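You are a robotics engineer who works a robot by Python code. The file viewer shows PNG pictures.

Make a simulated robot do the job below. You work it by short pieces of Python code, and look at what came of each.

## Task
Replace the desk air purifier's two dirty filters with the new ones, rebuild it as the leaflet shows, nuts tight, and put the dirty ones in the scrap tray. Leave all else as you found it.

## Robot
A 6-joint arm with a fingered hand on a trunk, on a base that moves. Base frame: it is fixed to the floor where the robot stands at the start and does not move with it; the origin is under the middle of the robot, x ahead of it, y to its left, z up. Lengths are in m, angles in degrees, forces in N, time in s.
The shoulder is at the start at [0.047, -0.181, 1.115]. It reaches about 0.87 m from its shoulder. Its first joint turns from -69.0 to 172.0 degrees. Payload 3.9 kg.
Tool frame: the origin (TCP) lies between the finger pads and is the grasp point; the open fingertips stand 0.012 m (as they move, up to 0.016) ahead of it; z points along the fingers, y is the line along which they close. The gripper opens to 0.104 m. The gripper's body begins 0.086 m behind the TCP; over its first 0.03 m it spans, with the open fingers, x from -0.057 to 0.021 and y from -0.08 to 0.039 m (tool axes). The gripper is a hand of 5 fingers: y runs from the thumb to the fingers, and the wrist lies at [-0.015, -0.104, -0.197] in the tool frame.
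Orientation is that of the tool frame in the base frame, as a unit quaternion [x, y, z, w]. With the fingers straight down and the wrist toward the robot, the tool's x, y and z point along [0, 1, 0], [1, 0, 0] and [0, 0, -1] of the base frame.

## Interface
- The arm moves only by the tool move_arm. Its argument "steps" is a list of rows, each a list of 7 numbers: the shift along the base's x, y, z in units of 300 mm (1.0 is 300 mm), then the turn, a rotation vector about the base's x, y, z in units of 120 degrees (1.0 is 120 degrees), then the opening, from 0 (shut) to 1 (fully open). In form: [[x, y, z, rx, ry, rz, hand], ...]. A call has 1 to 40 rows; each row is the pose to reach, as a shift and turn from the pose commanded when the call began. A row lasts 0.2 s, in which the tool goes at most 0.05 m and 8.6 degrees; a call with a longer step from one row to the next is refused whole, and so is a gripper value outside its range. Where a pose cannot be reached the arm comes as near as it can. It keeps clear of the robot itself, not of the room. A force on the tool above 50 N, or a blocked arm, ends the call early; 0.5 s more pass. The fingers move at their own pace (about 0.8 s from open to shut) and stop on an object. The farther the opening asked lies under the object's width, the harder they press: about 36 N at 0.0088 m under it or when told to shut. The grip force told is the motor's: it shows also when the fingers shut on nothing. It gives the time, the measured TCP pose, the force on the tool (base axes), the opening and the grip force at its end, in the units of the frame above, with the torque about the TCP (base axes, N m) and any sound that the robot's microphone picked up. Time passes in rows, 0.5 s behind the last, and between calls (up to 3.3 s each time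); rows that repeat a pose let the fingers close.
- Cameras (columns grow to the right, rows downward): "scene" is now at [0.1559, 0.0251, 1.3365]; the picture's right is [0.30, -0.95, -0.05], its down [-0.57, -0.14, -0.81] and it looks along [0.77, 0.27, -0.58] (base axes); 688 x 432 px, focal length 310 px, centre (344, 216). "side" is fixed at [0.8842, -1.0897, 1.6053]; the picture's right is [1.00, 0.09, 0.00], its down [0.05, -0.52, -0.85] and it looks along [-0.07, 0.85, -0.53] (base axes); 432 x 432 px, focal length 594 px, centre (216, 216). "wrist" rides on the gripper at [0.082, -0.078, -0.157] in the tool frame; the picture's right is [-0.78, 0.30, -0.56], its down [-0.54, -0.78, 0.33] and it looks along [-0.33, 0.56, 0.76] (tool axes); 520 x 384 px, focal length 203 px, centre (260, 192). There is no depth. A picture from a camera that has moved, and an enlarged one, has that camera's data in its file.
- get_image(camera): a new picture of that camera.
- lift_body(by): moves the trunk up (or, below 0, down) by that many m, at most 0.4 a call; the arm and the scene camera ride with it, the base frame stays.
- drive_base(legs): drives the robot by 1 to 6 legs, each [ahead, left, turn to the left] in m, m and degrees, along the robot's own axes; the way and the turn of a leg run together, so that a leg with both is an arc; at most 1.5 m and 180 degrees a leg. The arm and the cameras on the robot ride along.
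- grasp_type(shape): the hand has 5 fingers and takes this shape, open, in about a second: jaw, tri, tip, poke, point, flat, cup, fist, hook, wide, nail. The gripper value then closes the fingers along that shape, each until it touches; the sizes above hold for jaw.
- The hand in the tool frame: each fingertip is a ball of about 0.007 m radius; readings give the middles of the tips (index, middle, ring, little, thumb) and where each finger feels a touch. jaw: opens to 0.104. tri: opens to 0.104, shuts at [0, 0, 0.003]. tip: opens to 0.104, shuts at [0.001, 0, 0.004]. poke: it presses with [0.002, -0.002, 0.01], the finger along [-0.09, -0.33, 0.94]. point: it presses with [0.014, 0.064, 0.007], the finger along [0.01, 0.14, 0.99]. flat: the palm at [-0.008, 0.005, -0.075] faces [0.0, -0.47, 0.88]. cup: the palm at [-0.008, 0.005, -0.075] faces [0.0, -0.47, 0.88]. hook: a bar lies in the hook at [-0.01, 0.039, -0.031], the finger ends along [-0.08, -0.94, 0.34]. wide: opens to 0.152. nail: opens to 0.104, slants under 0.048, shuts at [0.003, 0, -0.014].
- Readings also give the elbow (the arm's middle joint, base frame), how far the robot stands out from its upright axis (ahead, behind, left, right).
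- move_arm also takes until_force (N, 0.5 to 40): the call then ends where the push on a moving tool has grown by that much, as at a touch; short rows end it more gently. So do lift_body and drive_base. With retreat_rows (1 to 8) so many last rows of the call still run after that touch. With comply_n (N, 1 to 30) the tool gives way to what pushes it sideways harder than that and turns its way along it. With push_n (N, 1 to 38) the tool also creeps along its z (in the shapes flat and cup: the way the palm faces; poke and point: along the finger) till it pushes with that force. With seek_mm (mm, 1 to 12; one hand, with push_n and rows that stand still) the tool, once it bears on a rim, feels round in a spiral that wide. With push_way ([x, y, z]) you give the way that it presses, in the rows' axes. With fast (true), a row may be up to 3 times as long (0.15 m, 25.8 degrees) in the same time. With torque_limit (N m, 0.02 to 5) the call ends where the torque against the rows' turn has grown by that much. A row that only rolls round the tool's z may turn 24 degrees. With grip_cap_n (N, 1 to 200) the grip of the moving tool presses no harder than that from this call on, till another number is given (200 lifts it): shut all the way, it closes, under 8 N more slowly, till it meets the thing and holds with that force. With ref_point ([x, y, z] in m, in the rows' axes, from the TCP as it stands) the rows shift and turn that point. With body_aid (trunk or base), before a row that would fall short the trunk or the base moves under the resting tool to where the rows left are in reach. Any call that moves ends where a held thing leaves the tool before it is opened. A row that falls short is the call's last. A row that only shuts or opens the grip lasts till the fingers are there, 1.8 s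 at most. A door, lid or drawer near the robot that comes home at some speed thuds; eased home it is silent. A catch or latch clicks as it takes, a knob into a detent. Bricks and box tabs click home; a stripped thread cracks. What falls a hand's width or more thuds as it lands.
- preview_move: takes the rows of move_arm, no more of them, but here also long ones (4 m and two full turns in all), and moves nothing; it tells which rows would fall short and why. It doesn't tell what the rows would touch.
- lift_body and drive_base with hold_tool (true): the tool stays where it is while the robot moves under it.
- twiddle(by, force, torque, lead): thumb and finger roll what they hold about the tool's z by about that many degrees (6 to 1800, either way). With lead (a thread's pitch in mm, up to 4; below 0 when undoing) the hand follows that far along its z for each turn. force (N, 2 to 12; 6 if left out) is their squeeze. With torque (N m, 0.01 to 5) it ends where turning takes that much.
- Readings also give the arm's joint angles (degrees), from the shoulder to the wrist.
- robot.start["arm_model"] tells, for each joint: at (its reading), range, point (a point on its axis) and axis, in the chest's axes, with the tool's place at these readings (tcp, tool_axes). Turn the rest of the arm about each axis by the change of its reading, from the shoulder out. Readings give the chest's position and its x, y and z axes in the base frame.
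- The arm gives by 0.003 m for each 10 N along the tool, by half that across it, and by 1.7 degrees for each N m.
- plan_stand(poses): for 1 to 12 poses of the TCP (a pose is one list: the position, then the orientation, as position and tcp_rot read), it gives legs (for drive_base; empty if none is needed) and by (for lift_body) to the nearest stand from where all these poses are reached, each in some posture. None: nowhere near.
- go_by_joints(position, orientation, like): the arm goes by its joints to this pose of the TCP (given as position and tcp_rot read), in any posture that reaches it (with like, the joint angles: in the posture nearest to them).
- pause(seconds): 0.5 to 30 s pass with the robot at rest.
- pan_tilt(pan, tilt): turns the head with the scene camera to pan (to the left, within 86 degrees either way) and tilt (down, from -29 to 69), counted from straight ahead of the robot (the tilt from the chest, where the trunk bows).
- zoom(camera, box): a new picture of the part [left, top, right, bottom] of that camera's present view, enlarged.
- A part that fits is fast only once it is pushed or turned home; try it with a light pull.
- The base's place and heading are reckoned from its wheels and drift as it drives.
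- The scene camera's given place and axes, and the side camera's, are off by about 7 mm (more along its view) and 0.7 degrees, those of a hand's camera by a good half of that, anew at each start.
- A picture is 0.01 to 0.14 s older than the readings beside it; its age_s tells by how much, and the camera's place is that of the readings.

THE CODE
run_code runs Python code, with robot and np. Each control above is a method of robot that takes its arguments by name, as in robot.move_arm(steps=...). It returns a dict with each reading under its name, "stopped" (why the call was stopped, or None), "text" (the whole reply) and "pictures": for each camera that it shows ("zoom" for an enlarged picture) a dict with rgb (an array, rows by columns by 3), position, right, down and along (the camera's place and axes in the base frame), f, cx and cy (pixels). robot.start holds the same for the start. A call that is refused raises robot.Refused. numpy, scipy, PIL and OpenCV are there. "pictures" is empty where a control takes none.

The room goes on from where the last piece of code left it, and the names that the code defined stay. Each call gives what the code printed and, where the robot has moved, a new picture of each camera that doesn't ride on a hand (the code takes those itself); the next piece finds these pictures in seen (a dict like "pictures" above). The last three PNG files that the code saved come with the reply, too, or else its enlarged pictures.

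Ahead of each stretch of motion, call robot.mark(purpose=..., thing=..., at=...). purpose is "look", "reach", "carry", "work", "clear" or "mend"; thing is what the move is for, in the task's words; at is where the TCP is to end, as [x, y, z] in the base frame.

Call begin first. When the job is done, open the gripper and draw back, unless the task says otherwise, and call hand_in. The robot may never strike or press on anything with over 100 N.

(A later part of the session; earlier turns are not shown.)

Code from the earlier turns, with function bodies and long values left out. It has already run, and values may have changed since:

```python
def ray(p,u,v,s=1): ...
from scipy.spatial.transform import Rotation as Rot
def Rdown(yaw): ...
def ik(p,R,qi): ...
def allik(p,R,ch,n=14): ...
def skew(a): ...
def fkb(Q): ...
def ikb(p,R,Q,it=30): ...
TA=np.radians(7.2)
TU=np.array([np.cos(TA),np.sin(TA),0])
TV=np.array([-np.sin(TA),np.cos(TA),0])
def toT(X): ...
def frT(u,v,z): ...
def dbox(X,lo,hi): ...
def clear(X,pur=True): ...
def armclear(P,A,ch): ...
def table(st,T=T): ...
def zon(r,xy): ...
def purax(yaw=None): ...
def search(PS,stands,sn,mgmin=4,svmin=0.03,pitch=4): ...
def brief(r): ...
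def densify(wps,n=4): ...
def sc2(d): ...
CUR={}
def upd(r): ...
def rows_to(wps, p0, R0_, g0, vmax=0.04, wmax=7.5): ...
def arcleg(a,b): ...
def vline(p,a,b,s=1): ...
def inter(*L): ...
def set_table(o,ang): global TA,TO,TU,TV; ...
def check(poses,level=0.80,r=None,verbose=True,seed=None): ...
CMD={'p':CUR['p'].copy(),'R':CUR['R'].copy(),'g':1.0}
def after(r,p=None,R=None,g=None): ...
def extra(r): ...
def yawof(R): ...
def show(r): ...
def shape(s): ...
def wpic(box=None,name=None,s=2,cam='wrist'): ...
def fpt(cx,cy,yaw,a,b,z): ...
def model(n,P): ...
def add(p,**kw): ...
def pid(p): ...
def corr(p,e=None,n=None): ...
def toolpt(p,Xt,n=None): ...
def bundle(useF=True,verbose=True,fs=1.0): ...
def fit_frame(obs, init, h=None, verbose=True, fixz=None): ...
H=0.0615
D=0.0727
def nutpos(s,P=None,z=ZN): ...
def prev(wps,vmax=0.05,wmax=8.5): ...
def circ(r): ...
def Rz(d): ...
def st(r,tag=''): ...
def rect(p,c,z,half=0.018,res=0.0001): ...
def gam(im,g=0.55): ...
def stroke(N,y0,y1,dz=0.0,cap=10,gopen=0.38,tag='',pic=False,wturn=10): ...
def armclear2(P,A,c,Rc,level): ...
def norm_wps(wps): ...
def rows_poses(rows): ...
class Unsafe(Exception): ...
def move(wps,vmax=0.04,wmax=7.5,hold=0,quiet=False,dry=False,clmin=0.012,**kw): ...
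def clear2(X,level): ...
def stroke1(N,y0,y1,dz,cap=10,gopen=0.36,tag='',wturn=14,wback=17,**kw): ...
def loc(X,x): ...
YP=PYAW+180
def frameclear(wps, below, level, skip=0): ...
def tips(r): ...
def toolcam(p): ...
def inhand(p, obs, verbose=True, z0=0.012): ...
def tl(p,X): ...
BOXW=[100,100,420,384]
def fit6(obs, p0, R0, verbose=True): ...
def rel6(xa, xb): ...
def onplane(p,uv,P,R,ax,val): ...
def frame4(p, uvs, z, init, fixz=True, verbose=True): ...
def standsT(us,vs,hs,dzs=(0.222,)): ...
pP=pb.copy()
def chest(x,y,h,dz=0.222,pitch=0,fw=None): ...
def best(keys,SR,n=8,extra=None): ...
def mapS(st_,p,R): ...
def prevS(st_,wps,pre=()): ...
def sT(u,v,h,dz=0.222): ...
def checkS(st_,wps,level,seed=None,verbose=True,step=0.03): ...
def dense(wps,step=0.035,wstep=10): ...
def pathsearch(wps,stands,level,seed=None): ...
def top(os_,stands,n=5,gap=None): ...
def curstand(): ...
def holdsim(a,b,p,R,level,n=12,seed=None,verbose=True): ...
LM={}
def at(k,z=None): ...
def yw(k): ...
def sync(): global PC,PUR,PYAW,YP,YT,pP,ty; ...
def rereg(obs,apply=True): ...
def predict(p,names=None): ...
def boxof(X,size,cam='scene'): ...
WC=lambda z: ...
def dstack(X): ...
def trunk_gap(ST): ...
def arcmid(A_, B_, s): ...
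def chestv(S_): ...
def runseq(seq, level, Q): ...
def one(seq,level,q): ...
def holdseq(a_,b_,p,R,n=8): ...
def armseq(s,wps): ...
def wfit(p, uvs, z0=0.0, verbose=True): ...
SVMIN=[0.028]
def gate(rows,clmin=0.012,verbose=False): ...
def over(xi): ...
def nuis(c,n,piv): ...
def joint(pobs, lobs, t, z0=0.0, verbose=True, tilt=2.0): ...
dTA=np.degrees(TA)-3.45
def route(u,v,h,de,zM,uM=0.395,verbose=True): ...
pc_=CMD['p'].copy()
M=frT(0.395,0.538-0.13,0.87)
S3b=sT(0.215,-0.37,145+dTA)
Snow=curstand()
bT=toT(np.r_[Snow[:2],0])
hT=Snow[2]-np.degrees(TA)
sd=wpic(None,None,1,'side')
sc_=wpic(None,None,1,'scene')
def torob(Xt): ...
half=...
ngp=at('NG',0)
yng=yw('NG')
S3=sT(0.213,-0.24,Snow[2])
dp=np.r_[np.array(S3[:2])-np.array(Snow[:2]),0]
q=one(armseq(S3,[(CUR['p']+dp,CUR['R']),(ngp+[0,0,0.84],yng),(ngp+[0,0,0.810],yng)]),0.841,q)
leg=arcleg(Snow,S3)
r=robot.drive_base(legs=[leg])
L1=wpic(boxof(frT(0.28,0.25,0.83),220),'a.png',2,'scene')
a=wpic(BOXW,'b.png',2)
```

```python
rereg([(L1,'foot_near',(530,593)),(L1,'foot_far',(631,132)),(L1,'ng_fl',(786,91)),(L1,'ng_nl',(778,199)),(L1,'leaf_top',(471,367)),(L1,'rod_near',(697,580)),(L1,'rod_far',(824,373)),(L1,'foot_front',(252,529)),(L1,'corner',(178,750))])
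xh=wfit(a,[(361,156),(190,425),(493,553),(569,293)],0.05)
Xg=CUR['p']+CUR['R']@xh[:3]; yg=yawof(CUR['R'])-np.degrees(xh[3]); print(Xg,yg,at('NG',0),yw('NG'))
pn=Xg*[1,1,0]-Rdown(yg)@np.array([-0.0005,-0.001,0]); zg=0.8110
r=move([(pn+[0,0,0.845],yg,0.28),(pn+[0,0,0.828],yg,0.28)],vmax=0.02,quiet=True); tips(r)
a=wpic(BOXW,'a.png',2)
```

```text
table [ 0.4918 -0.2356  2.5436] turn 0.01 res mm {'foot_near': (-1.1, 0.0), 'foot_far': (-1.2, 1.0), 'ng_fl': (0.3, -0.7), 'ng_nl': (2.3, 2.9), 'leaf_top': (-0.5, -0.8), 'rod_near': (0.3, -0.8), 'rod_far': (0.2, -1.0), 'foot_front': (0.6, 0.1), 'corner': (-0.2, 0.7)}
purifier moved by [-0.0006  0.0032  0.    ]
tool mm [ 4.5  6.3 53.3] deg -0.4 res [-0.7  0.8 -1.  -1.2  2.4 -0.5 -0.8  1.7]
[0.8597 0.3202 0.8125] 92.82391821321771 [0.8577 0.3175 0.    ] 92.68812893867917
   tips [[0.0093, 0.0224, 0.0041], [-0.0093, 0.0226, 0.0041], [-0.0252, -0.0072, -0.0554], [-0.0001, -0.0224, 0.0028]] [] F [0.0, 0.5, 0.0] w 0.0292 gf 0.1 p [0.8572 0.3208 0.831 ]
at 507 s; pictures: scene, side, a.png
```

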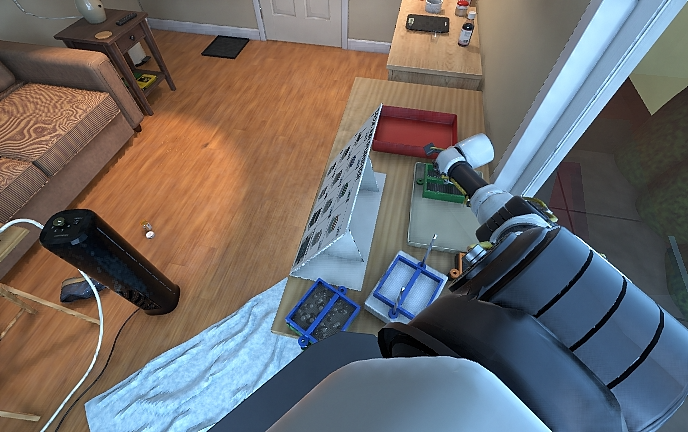

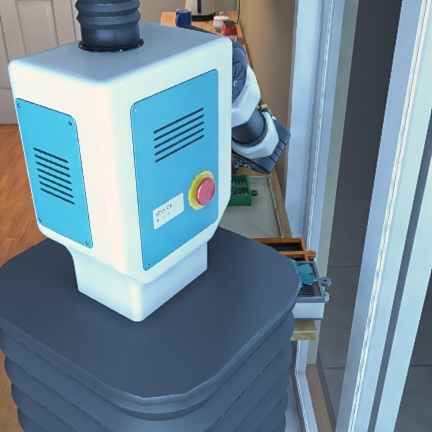

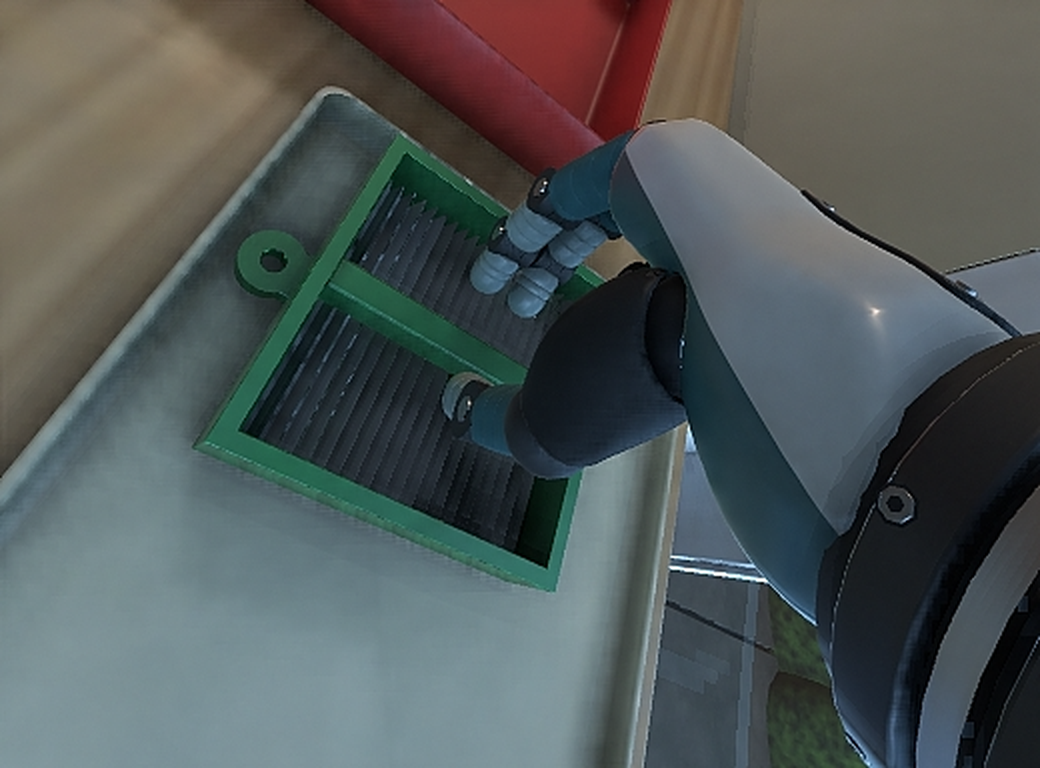

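```python
xh=wfit(a,[(402,136),(206,445),(556,591)],0.015)
zg=CUR['p'][2]-xh[2]-0.005; print(zg); zg=float(np.clip(zg,0.8085,0.812))
r=move([(pn+[0,0,zg],yg,0.28)],vmax=0.005,until_force=2.5,quiet=True); tips(r)
pz=CMD['p'].copy()
if r['stopped']: pz[2]+=0.001
r=move([(pz,yg,0.0)],hold=3,grip_cap_n=16); tips(r)
a=wpic(BOXW,'a.png',2)
```

```text
tool mm [-1.5 -1.  17.1] deg 0.3 res [-2.5 -0.1  1.4 -1.3  0.4  1.8]
0.8089204435084933
   tips [[0.0093, 0.0224, 0.0041], [-0.0093, 0.0226, 0.0041], [-0.0252, -0.0072, -0.0554], [-0.0001, -0.0224, 0.0028]] [] F [-0.5, 0.2, 0.3] w 0.0292 gf 0.0 p [0.8578 0.3214 0.8107]
t 509.7 p [0.8582 0.321  0.811 ] yaw 93.0 z-axis [ 0.002  0.002 -1.   ] F [-0.3, 0.1, 1.1] T [0.02, 0.02, 0.02] w 0.0039 gf 16.0 q [12.7, 45.2, 0.0, 41.3, 30.3, -33.3, 27.8]
    mean force: [0.13, -0.12, 0.3]
    fingertips: [[0.0088, 0.0075, 0.0049], [-0.0087, 0.0085, 0.0038], [-0.0252, -0.0069, -0.0604], [-0.0355, -0.0075, -0.067], [-0.0006, -0.0135, 0.0028]]
    touch: [[0.009, 0.0041, 0.0045], [-0.0091, 0.0045, 0.0035], -, -, [-0.0001, -0.0082, 0.0031]]
    joints allow a turn about the tool's z of: [40.0, -10.0]
   tips [[0.0088, 0.0075, 0.0049], [-0.0087, 0.0085, 0.0038], [-0.0252, -0.0069, -0.0604], [-0.0006, -0.0135, 0.0028]] ['touch: [[0.009, 0.0041, 0.0045], [-0.0091, 0.0045, 0.0035], -, -, [-0.0001, -0.0082, 0.0031]]'] F [0.13, -0.12, 0.3] w 0.0039 gf 16.0 p [0.8582 0.321  0.811 ]
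at 510 s; pictures: scene, side, a.png
```

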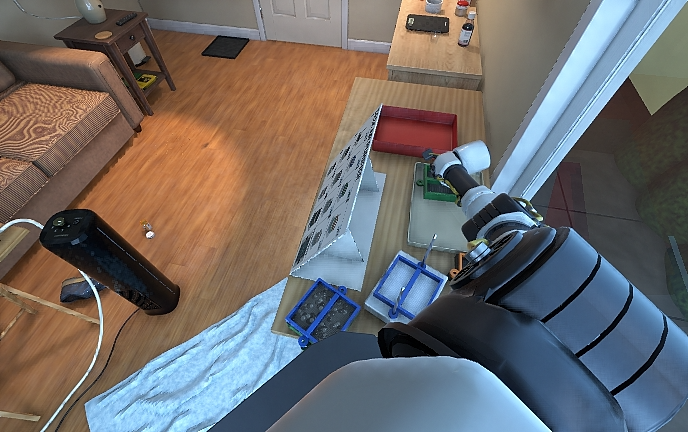

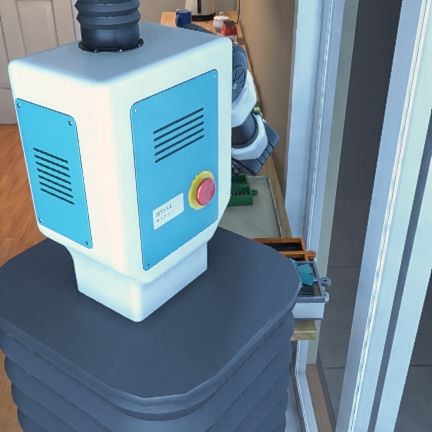

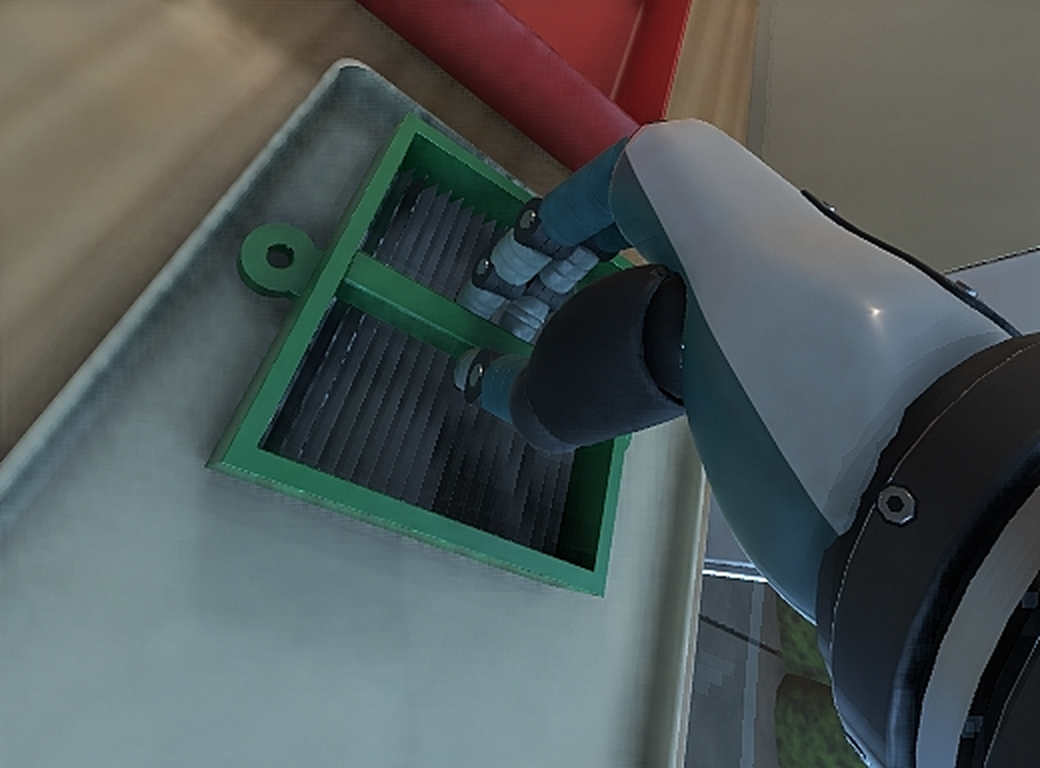

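```python
robot.mark(purpose='carry',thing='new green filter',at=[pP[0],pP[1],0.867])
Snow=curstand(); bT=toT(np.r_[Snow[:2],0]); print(bT)
de=0.205; S3c=sT(bT[0],bT[1]-de,Snow[2]); S1T=sT(0.065,-0.330,93.0+np.degrees(TA))
M3=pn+[0,0,0.87]+TU*0.003; M=M3-TV*de
q=one(armseq(Snow,[(CMD['p'],yg),(M3,yg)]),0.841,CUR['r']['joint angles'])
q=one([(np.array(Snow)+(np.array(S3c)-np.array(Snow))*s,M3+(M-M3)*s,yg) for s in np.linspace(0,1,9)],0.841,q)
q=one(holdseq(S3c,S1T,M,yg,12),0.841,q)
r=move([(pn+[0,0,0.835],yg),(M3,yg)],vmax=0.02,quiet=True); tips(r)
leg=arcleg(Snow,S3c); print(leg)
r=robot.drive_base(legs=[leg]); after(r); show(r); print(r['robot x, y, heading'],S3c,toT(CUR['p']))
a=wpic(BOXW,'a.png',2)
```

```text
[ 0.2149 -0.2448  0.    ]
{'err': 0.0, 'cl': 0.051, 'mg': 33.121, 'sv': 0.031, 'sc': 54.295, 'gap': 0.04} [  3.  53.   0.  57.  34. -41.  37.]
{'err': 0.0, 'cl': 0.028, 'mg': 55.101, 'sv': 0.054, 'sc': 56.88, 'gap': 0.04} [  2.  53.   0.  57.  34. -41.  37.]
{'err': 0.0, 'cl': 0.03, 'mg': 34.441, 'sv': 0.046, 'sc': 22.613, 'gap': 0.131} [ 46.  13.   0.  36.  15. -46. -10.]
   tips [[0.0088, 0.0075, 0.0049], [-0.0087, 0.0085, 0.0038], [-0.0249, -0.0054, -0.0663], [-0.0006, -0.0135, 0.0028]] ['touch: [[0.0086, 0.0043, 0.0055], [-0.009, 0.005, 0.0041], -, -, [0.0003, -0.0081, 0.0023]]'] F [0.0, -0.2, -0.6] w 0.0033 gf 16.3 p [0.8605 0.3195 0.8727]
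[-0.12801724281131788, 0.16011428900316194, 0.0]
t 513.4 p [0.8708 0.114  0.8728] yaw 93.0 z-axis [ 0.002  0.002 -1.   ] F [-0.6, 0.1, -0.3] T [0.01, 0.01, -0.01] w 0.0033 gf 16.0 q [-0.1, 54.2, 0.0, 60.7, 33.5, -41.6, 40.1]
    fingertips: [[0.0088, 0.0075, 0.0049], [-0.0087, 0.0085, 0.0038], [-0.0249, -0.0054, -0.0663], [-0.0371, -0.006, -0.0712], [-0.0006, -0.0135, 0.0028]]
    touch: [[0.0093, 0.0042, 0.0047], [-0.0095, 0.0032, 0.0046], -, -, [0.001, -0.0077, 0.0032]]
[0.7272, -0.675, 144.0] (np.float64(0.7264978813151795), np.float64(-0.6753980189249273), 143.9, 0.222) [0.3941 0.3325 0.8728]
at 513 s; pictures: scene, side, a.png
```

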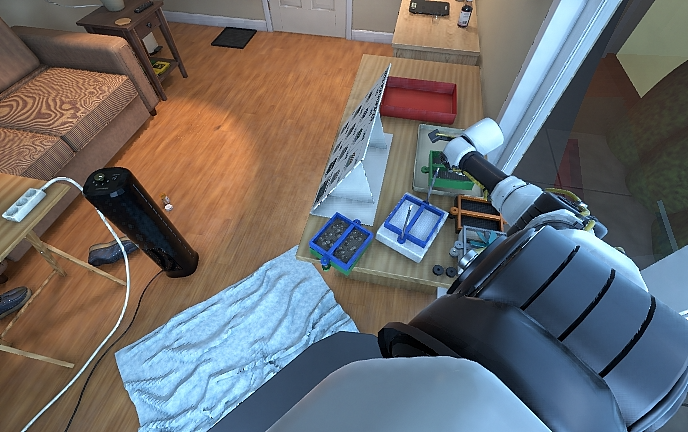

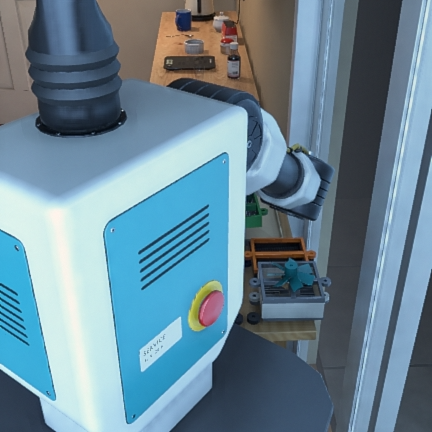

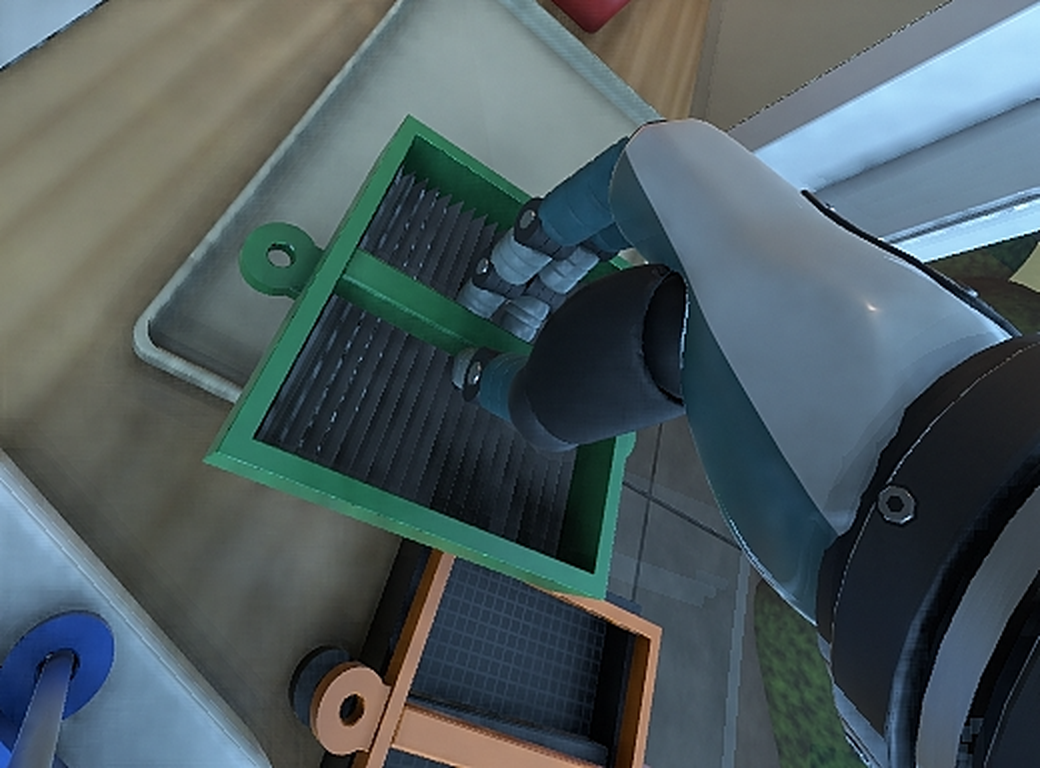

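```python
leg=arcleg(curstand(),S1T); print(leg)
r=robot.drive_base(legs=[leg],hold_tool=True); after(r); show(r); print(r['robot x, y, heading'],S1T,toT(CUR['p']))
L1=wpic(boxof(frT(0.28,0.2,0.83),190),'a.png',2,'scene'); predict(L1); a=wpic(BOXW,'b.png',2)
```

```text
[0.18040191629517596, 0.08172171154551597, -48.45638308643046]
t 520.7 p [0.8643 0.1162 0.8725] yaw 93.2 z-axis [ 0.    -0.002 -1.   ] F [-0.4, -0.4, -1.6] T [0.01, -0.02, -0.01] w 0.0047 gf 15.6 q [43.5, 12.7, 0.0, 41.4, 14.4, -48.8, -9.0]
    fingertips: [[0.0083, 0.009, 0.0048], [-0.0087, 0.0085, 0.0038], [-0.0249, -0.0054, -0.0663], [-0.0371, -0.006, -0.0712], [0.0007, -0.0118, 0.0031]]
    touch: [[0.0078, 0.0045, 0.0035], [-0.0088, 0.0034, 0.0028], -, -, [0.0012, -0.0081, 0.0024]]
[0.5702, -0.5623, 95.9] (np.float64(0.5714277600513732), np.float64(-0.5624146295144872), np.float64(95.54361691356954), 0.222) [0.3877 0.3349 0.8725]
{'foot_near': (626, 623), 'foot_far': (364, 196), 'nut1': (994, 575), 'nut2': (1038, 544), 'mount_fl': (945, 355), 'mount_nl': (1066, 486), 'orange_fl': (822, 257), 'orange_fr': (970, 183), 'ng_fl': (479, 64), 'ng_nl': (558, 157), 'ng_fr': (622, 2), 'leaf_top': (436, 395), 'rod_near': (765, 431), 'foot_front': (316, 797), 'rod_far': (722, 216), 'foot_rf': (751, 387), 'foot_rn': (790, 585), 'thr_near': (767, 446), 'thr_far': (725, 233)}
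at 521 s; pictures: scene, side, a.png, b.png
```

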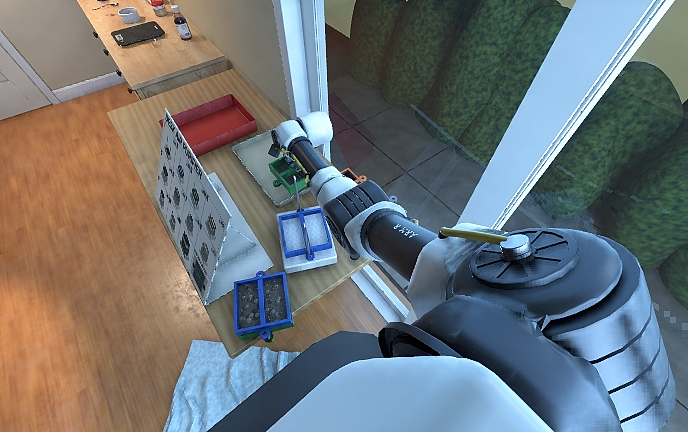

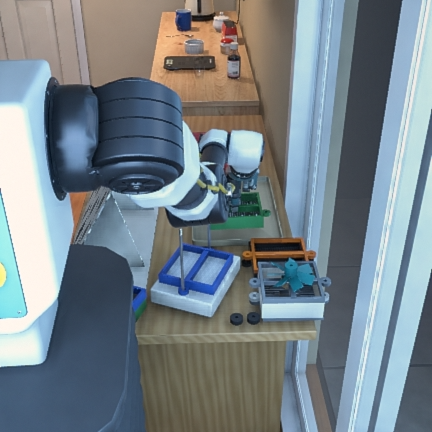

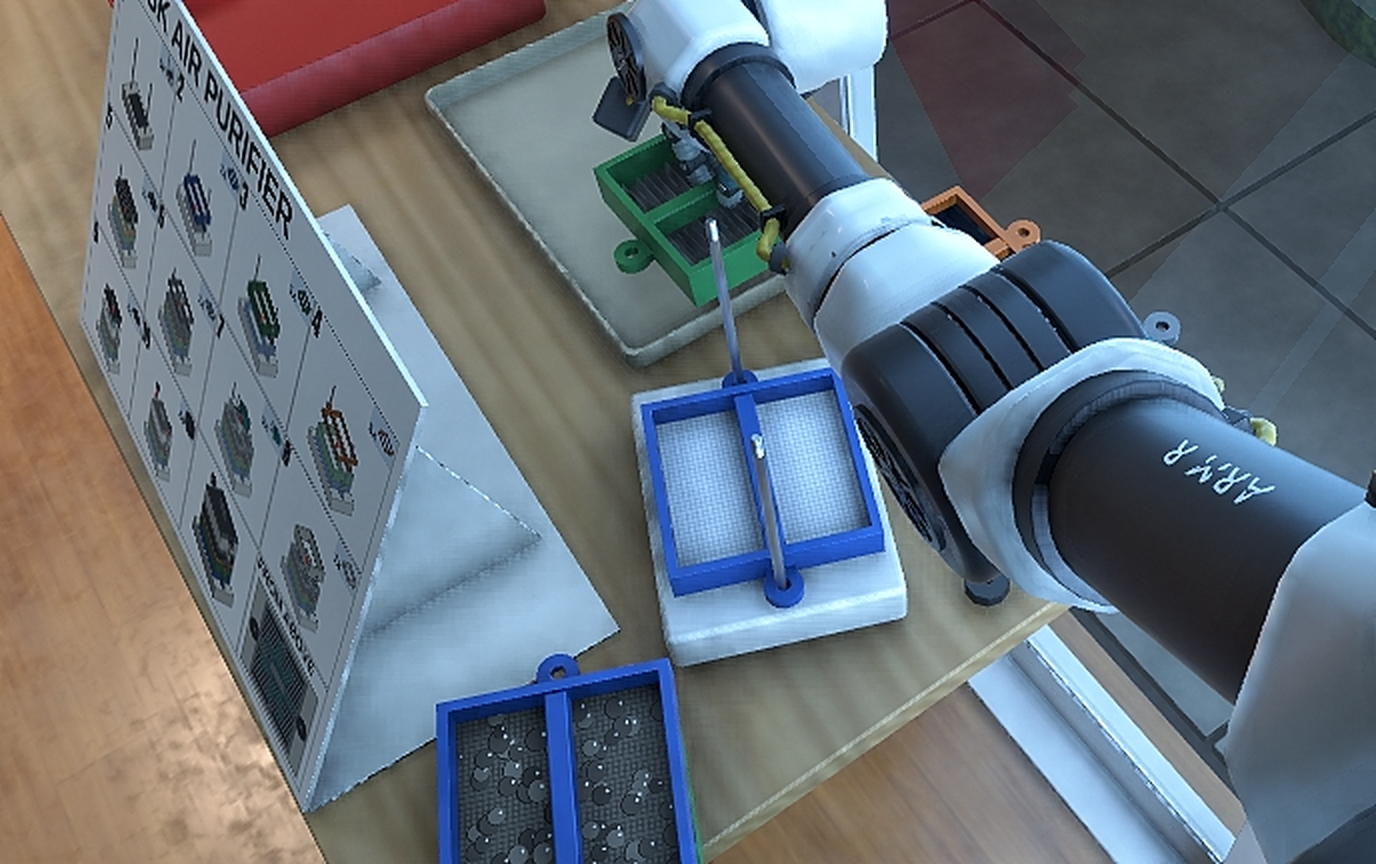

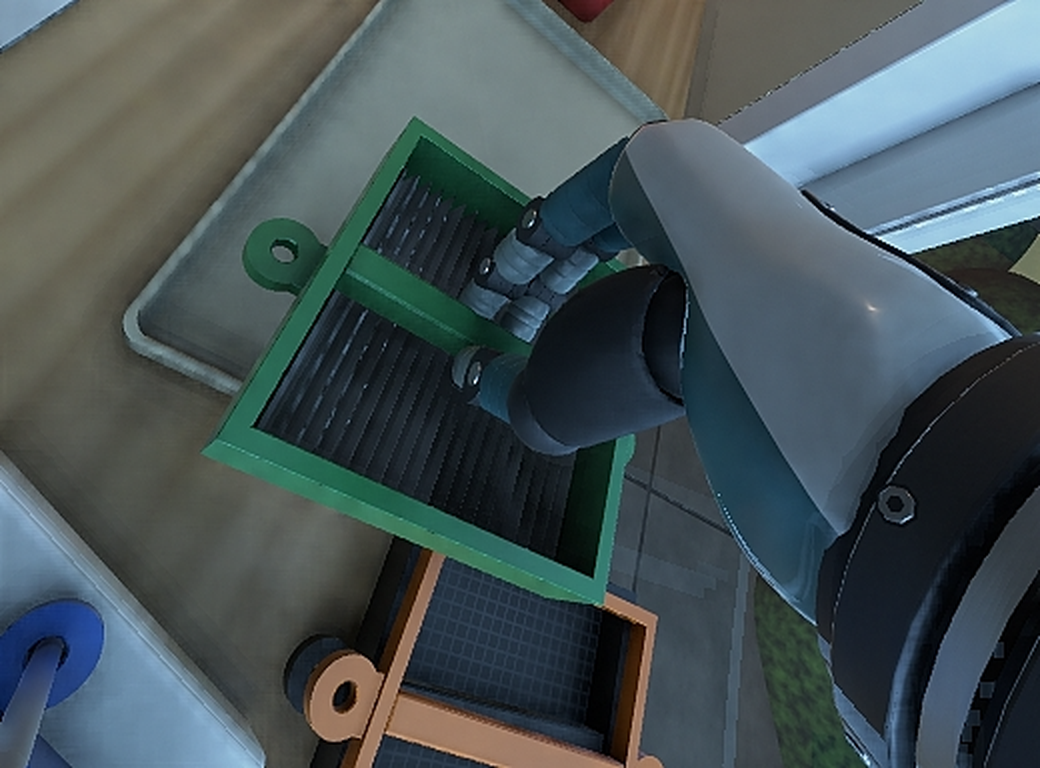

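```python
rereg([(L1,'foot_near',(620,632)),(L1,'foot_far',(351,205)),(L1,'orange_fr',(959,186)),(L1,'leaf_top',(427,405)),(L1,'rod_near',(757,438)),(L1,'rod_far',(711,221)),(L1,'foot_front',(309,810)),(L1,'foot_rn',(783,588))])
for k in ('ng_fl','ng_nl','ng_fr'): LM.pop(k)
Snow=curstand(); print(toT(np.r_[Snow[:2],0]),Snow[2]-np.degrees(TA),toT(CUR['p']))
xi=wfit(a,[(415,117),(216,437),(604,605)])
ph,yh=over(xi); print(ph,yh)
SVMIN[0]=0.028
W=[(frT(0.395,0.325,0.96),98),(frT(0.39,0.29,1.012),112),(frT(0.345,0.205,1.016),140),(ph+[0,0,1.014],yh)]
print(frameclear(W,0.028,0.841))
if move(W,vmax=0.03,wmax=6,dry=True):
    r=move(W,vmax=0.03,wmax=6,hold=1); tips(r)
    a=wpic(BOXW,'a.png',2); HBU=boxof(pP+[0,0,0.93],110); b=wpic(HBU,'b.png',2,'scene')
```

```text
table [ 0.4882 -0.2401  3.3376] turn 0.79 res mm {'foot_near': (-0.3, -0.8), 'foot_far': (-0.1, -0.1), 'orange_fr': (-0.0, -0.1), 'leaf_top': (-0.3, -0.0), 'rod_near': (-0.0, -0.5), 'rod_far': (0.2, 0.2), 'foot_front': (0.2, 0.2), 'foot_rn': (0.4, 1.7)}
purifier moved by [-0.0059 -0.0004  0.    ]
[ 0.0631 -0.3264  0.    ] 92.56241436351701 [0.3962 0.3338 0.8725]
tool mm [-1.7 -1.6 -3.2] deg -0.0 res [ 5.3 -7.1  2.   5.7 -7.3 -1.4]
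[ 0.7809 -0.075   0.    ] 160.1323430529501
0.009700000000000042
True err 0.0000 cl 0.076 mg 14.9 sv 0.069 | every row is in reach 15 rows
t 524.9 p [ 0.7821 -0.0743  1.014 ] yaw 160.0 z-axis [ 0.  0. -1.] F [0.0, -0.1, -0.6] T [-0.01, 0.01, -0.01] w 0.0042 gf 15.8 q [21.0, 27.5, 0.0, 106.9, 61.9, -100.4, -42.4]
    fingertips: [[0.0077, 0.0085, 0.0056], [-0.0087, 0.0085, 0.0038], [-0.0249, -0.0054, -0.0663], [-0.0371, -0.006, -0.0712], [-0.0005, -0.0134, 0.0039]]
    touch: [[0.008, 0.0042, 0.004], [-0.0095, 0.0051, 0.0044], -, -, [0.0003, -0.0073, 0.0024]]
    joints allow a turn about the tool's z of: [100.0, -20.0]
   tips [[0.0077, 0.0085, 0.0056], [-0.0087, 0.0085, 0.0038], [-0.0249, -0.0054, -0.0663], [-0.0005, -0.0134, 0.0039]] ['touch: [[0.008, 0.0042, 0.004], [-0.0095, 0.0051, 0.0044], -, -, [0.0003, -0.0073, 0.0024]]'] F [0.0, -0.1, -0.6] w 0.0042 gf 15.8 p [ 0.7821 -0.0743  1.014 ]
at 525 s; pictures: scene, side, a.png, b.png
```

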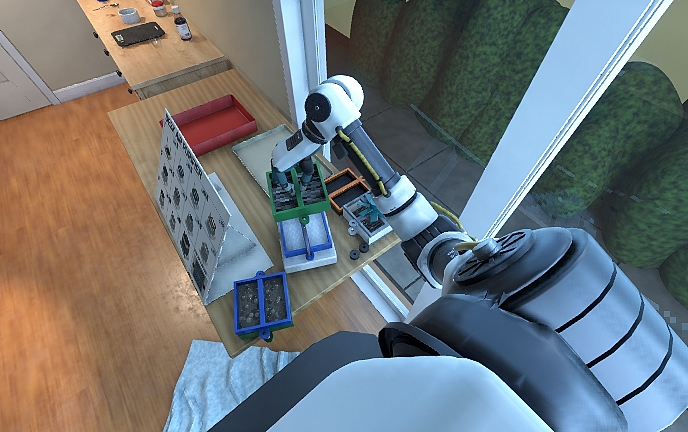

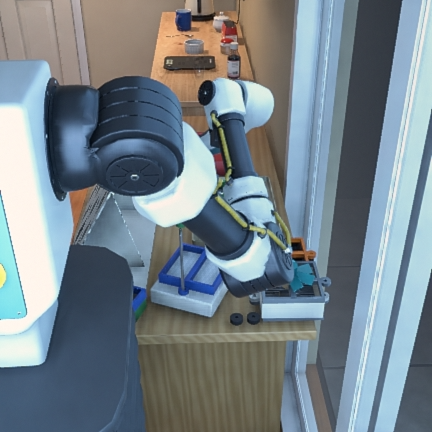

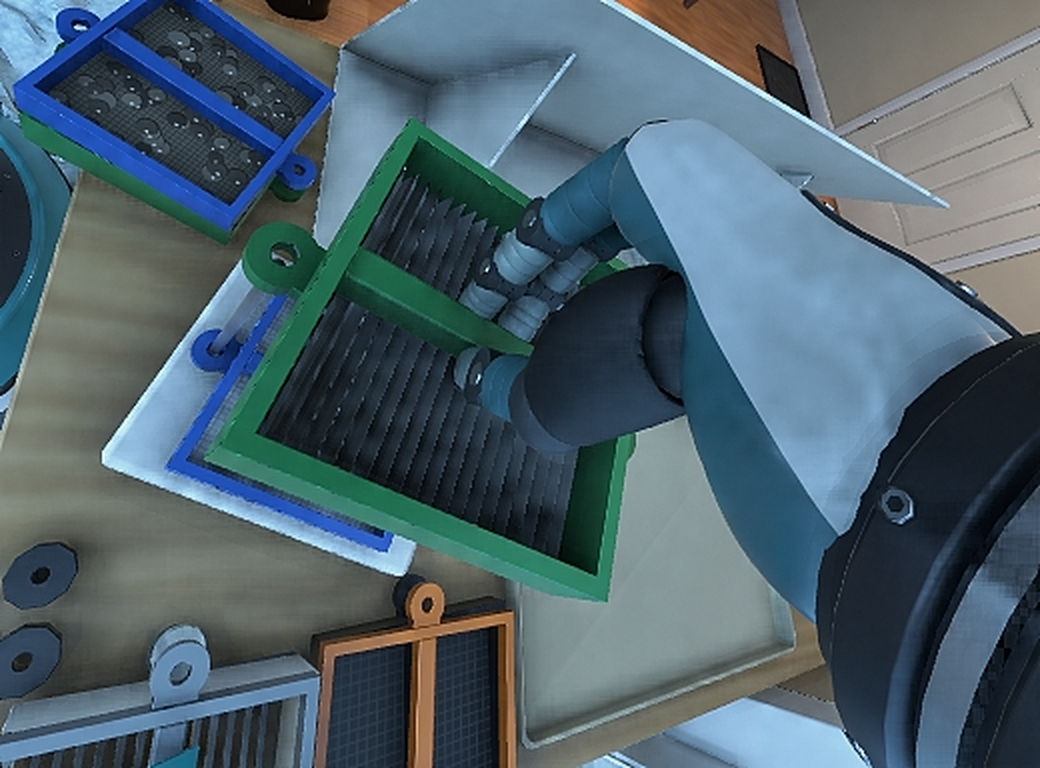

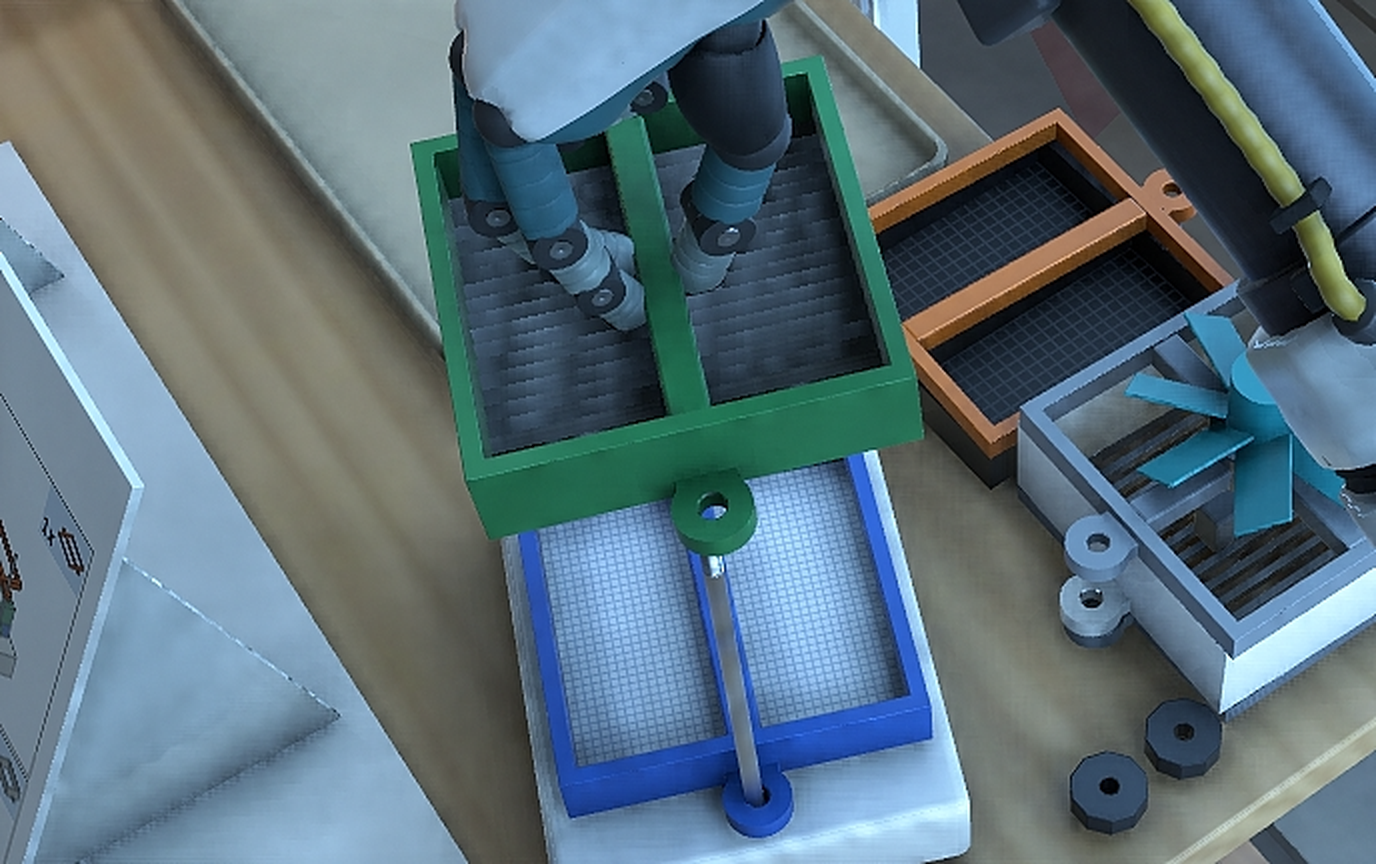

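```python
tg=0.0305; HI=H-0.0056
def earlm(nm,z): LM[nm]=np.r_[LM['foot_rn'][:2],z]
earlm('ear_blue',0.827)
PO=[(b,(H,H,0),(466,481)),(b,(H,-H,0),(917,377)),(b,(-H,-H,0),(822,57)),(b,(-H,H,0),(411,144)),(b,(H,H,tg),(488,539)),(b,(H,-H,tg),(922,438)),(b,(D,0,tg-0.008),(713,505)),
  (a,(H,H,0),(412,119)),(a,(HI,-HI,0),(257,432)),(a,(H,-H,tg),(206,457)),(a,(-H,-H,0),(608,601)),(a,(D,0,tg-0.008),(286,256))]
LO=[(b,'thr_near',(715,573)),(b,'nut1',(1109,786)),(b,'nut2',(1184,732)),(b,'mount_fl',(1021,407)),(b,'mount_nl',(1234,632)),(b,'orange_fr',(1059,108)),(b,'ear_blue',(758,796)),
    (a,'nut1',(40,575)),(a,'nut2',(22,661)),(a,'orange_fl',(514,611)),(a,'mount_fl',(318,680)),(a,'ear_blue',(214,348))]
d,dyaw,Rp=joint(PO,LO,tg,tilt=6)
c=wpic([150,190,230,270],'c.png',2,'side')
```

```text
res [[0.2, -0.9], [-1.2, -0.4], [-1.1, -1.0], [0.1, -0.7], [1.9, 0.9], [0.3, 1.0], [-0.4, 0.9], [0.5, -0.2], [0.1, 0.0], [-0.1, 0.7], [-1.2, -0.0], [0.0, -0.3], [1.3, -0.5], [0.4, 0.5], [0.3, -0.2], [-0.3, -0.1], [-0.6, -0.3], [0.6, 0.3], [-1.3, 1.0], [-0.1, 0.1], [-0.5, 1.1], [0.1, 0.4], [1.4, -1.5], [0.6, -0.7]]
in hand mm [-2.3 -0.8 -2. ] deg [ 2.6 -1.5 -0.8] world tilt [3.  0.5]
rod-hole near [-2.8 -1.1 -8.2] far [ -1.3  -2.3 -11.9] shift [ -2.1  -1.7 -10. ] yaw -0.71
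at 525 s; pictures: c.png
```

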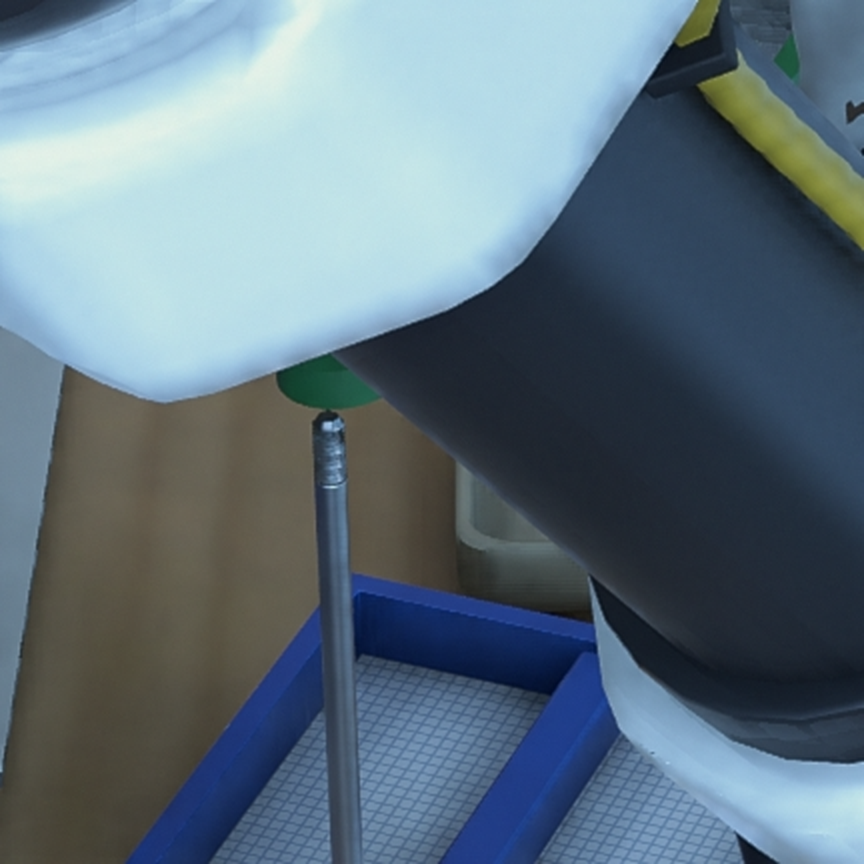

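```python
_joint0=joint
LASTJ={}
def joint(pobs,lobs,t,**kw):
    import io,contextlib
    buf=io.StringIO()
    with contextlib.redirect_stdout(buf): d,dy_,R=_joint0(pobs,lobs,t,**kw)
    print(buf.getvalue(),end=''); LASTJ.update(d=d,dyaw=dy_,R=R)
    return d,dy_,R
def align(level=True):
    # commanded pose that puts the held part level and its holes over the rods, at the present height
    d,R=LASTJ['d'],LASTJ['R']; rm=(frT(*LM['rod_near'])+frT(*LM['rod_far']))/2; hm=rm-d
    dd=frT(*LM['rod_far'])-frT(*LM['rod_near']); Rt=Rdown(np.degrees(np.arctan2(dd[1],dd[0]))+90)
    M=Rt@R.T if level else Rot.from_euler('z',LASTJ['dyaw'],degrees=True).as_matrix()
    pn_=np.r_[rm[:2],hm[2]]+M@(CUR['p']-hm)
    return CMD['p']+(pn_-CUR['p']),M@CMD['R']
pa,Ra=align(); print(pa,CMD['p'],yawof(Ra),Ra[:,2])
r=move([(pa-[0,0,0.003],Ra),(pa-[0,0,0.028],Ra)],vmax=0.003,wmax=2,until_force=2.5,hold=2); tips(r)
a=wpic(BOXW,'a.png',2); b=wpic(HBU,'b.png',2,'scene')
```

```text
Traceback (most recent call last):
  File "code156", line 16, in <module>
    pa,Ra=align(); print(pa,CMD['p'],yawof(Ra),Ra[:,2])
          ~~~~~^^
  File "code156", line 11, in align
    d,R=LASTJ['d'],LASTJ['R']; rm=(frT(*LM['rod_near'])+frT(*LM['rod_far']))/2; hm=rm-d
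        ~~~~~^^^^^
KeyError: 'd'
at 525 s; pictures: none, as the robot has not moved
```

```python
d,dyaw,Rp=joint(PO,LO,tg,tilt=6,verbose=False)
pa,Ra=align(); print(pa,CMD['p'],yawof(Ra),Ra[:,2])
r=move([(pa-[0,0,0.003],Ra),(pa-[0,0,0.028],Ra)],vmax=0.003,wmax=2,until_force=2.5,hold=2); tips(r)
a=wpic(BOXW,'a.png',2); b=wpic(HBU,'b.png',2,'scene')
```

```text
[ 0.7803 -0.0764  1.0141] [ 0.7809 -0.075   1.014 ] 159.4255832318166 [-0.0517 -0.0086 -0.9986]
t 526.9 p [ 0.7795 -0.0766  1.0027] yaw 159.3 z-axis [-0.051 -0.006 -0.999] F [0.3, 0.9, 0.1] T [-0.05, -0.02, -0.03] w 0.004 gf 16.0 q [19.2, 29.1, 0.0, 105.6, 65.0, -96.5, -42.6]
    fingertips: [[0.0102, 0.0067, 0.0039], [-0.0087, 0.0085, 0.0038], [-0.0249, -0.0054, -0.0663], [-0.0371, -0.006, -0.0712], [-0.0005, -0.0134, 0.0039]]
    touch: [[0.0102, 0.0021, 0.0035], [-0.0095, 0.005, 0.0046], -, -, [0.0006, -0.0078, 0.0032]]
    joints allow a turn about the tool's z of: [110.0, -30.0]
    stopped in row 7: the force on the tool changed by as much as was asked; the commanded pose now lies on the row's line, as far along as the tool got
   tips [[0.0102, 0.0067, 0.0039], [-0.0087, 0.0085, 0.0038], [-0.0249, -0.0054, -0.0663], [-0.0005, -0.0134, 0.0039]] ['touch: [[0.0102, 0.0021, 0.0035], [-0.0095, 0.005, 0.0046], -, -, [0.0006, -0.0078, 0.0032]]'] F [0.3, 0.9, 0.1] w 0.004 gf 16.0 p [ 0.7795 -0.0766  1.0027]
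at 527 s; pictures: scene, side, a.png, b.png
```

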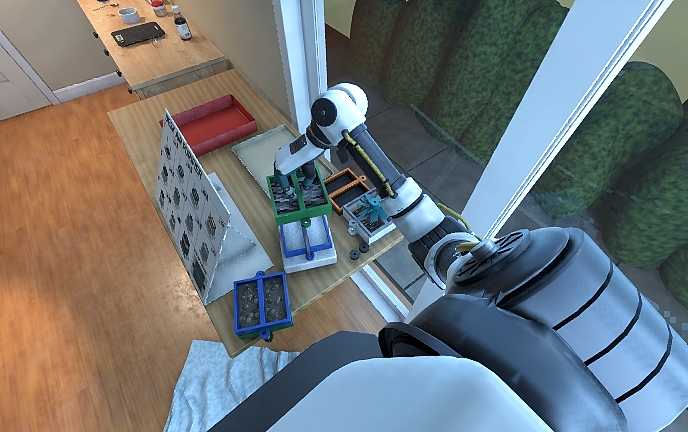

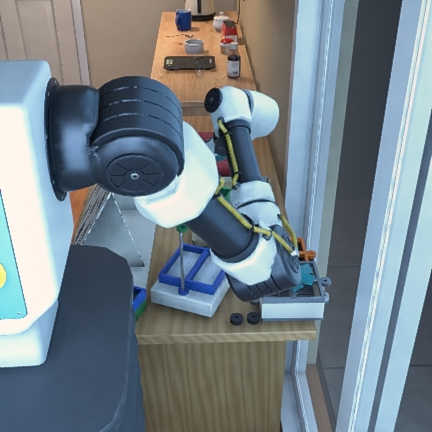

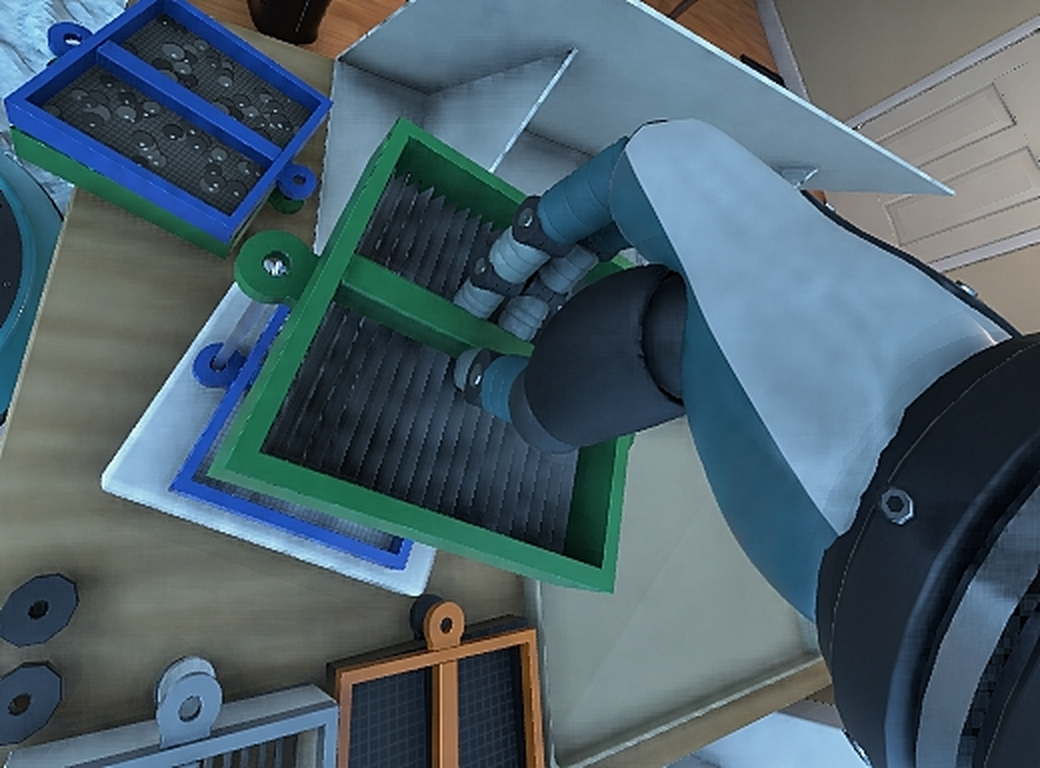

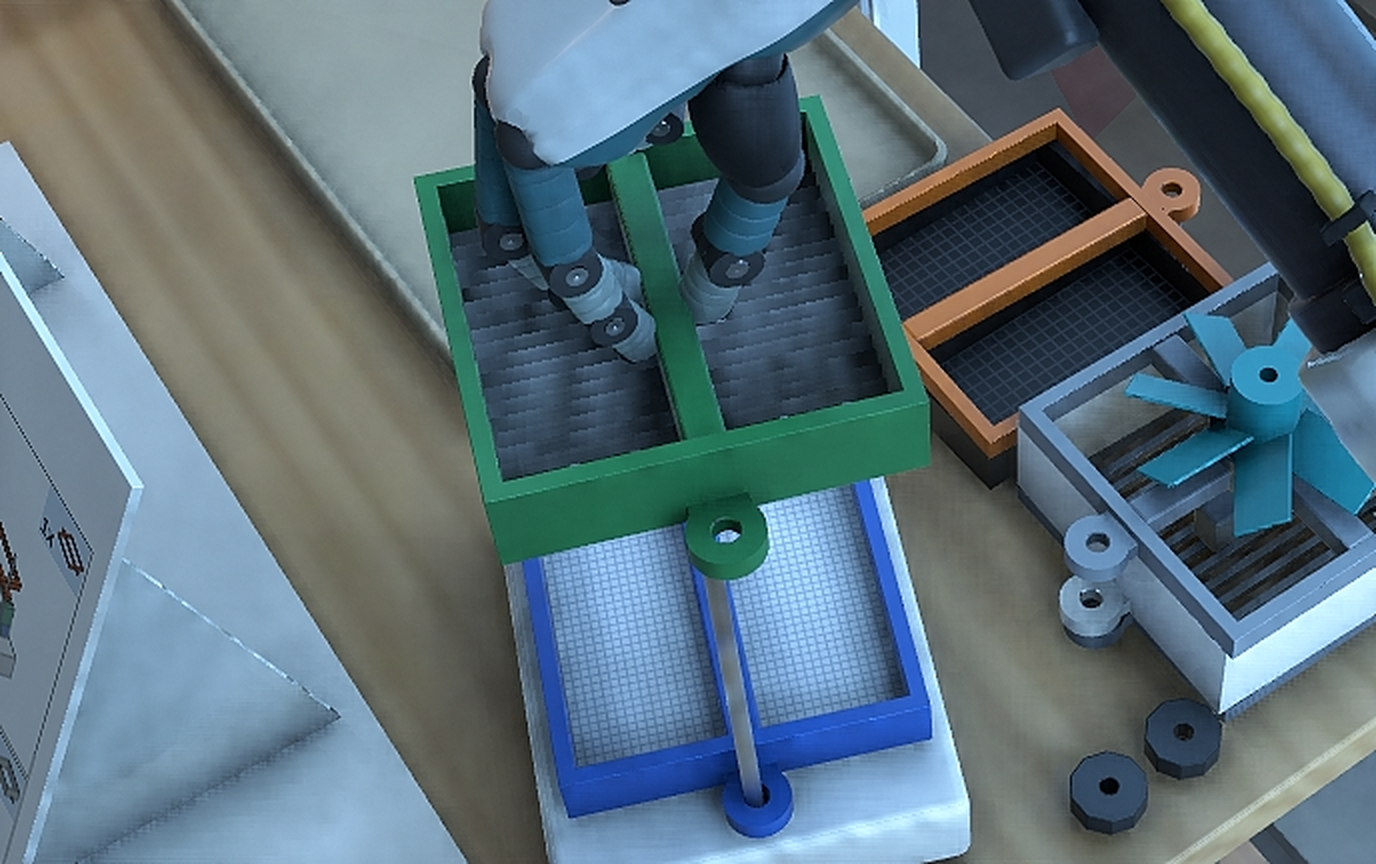

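```python
PO=[(b,(H,H,0),(485,503)),(b,(H,-H,0),(929,400)),(b,(-H,-H,0),(820,95)),(b,(-H,H,0),(414,178)),(b,(H,H,tg),(501,563)),(b,(H,-H,tg),(930,466)),(b,(D,0,tg-0.008),(727,530)),
  (a,(H,H,0),(401,117)),(a,(HI,-HI,0),(262,451)),(a,(H,-H,tg),(208,475)),(a,(-H,-H,0),(614,593)),(a,(D,0,tg-0.008),(277,264))]
LO=[(b,'nut1',(1109,786)),(b,'nut2',(1184,732)),(b,'mount_fl',(1021,407)),(b,'mount_nl',(1234,632)),(b,'orange_fr',(1059,108)),(b,'ear_blue',(758,796)),
    (a,'nut1',(38,609)),(a,'nut2',(19,704)),(a,'orange_fl',(536,629)),(a,'mount_fl',(337,708)),(a,'ear_blue',(217,362))]
d,dyaw,Rp=joint(PO,LO,tg,tilt=6)
c=wpic([150,190,230,270],'c.png',2,'side'); a2=wpic([150,160,220,230],'a.png',2)
```

```text
res [[0.1, -0.4], [-0.4, 0.1], [-0.8, -0.4], [0.2, -0.4], [1.5, 2.2], [0.1, -0.4], [-0.2, 0.1], [0.5, -0.2], [-1.0, 0.1], [0.1, -0.1], [-0.9, -0.0], [1.0, -0.0], [0.3, 0.4], [0.3, -0.2], [-0.1, -0.3], [-0.4, -0.4], [0.7, 0.3], [-1.3, 0.5], [-0.3, 0.5], [0.0, 0.6], [-0.3, -0.2], [0.7, -0.3], [0.5, -0.2]]
in hand mm [-3.3 -2.9 -1.9] deg [ 2.2 -0.9 -3.9] world tilt [-0.6 -0.3]
rod-hole near [-3.5  2.4  1.1] far [ 3.5 -0.7  2.1] shift [-0.   0.8  1.6] yaw -3.02
at 527 s; pictures: c.png, a.png
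```

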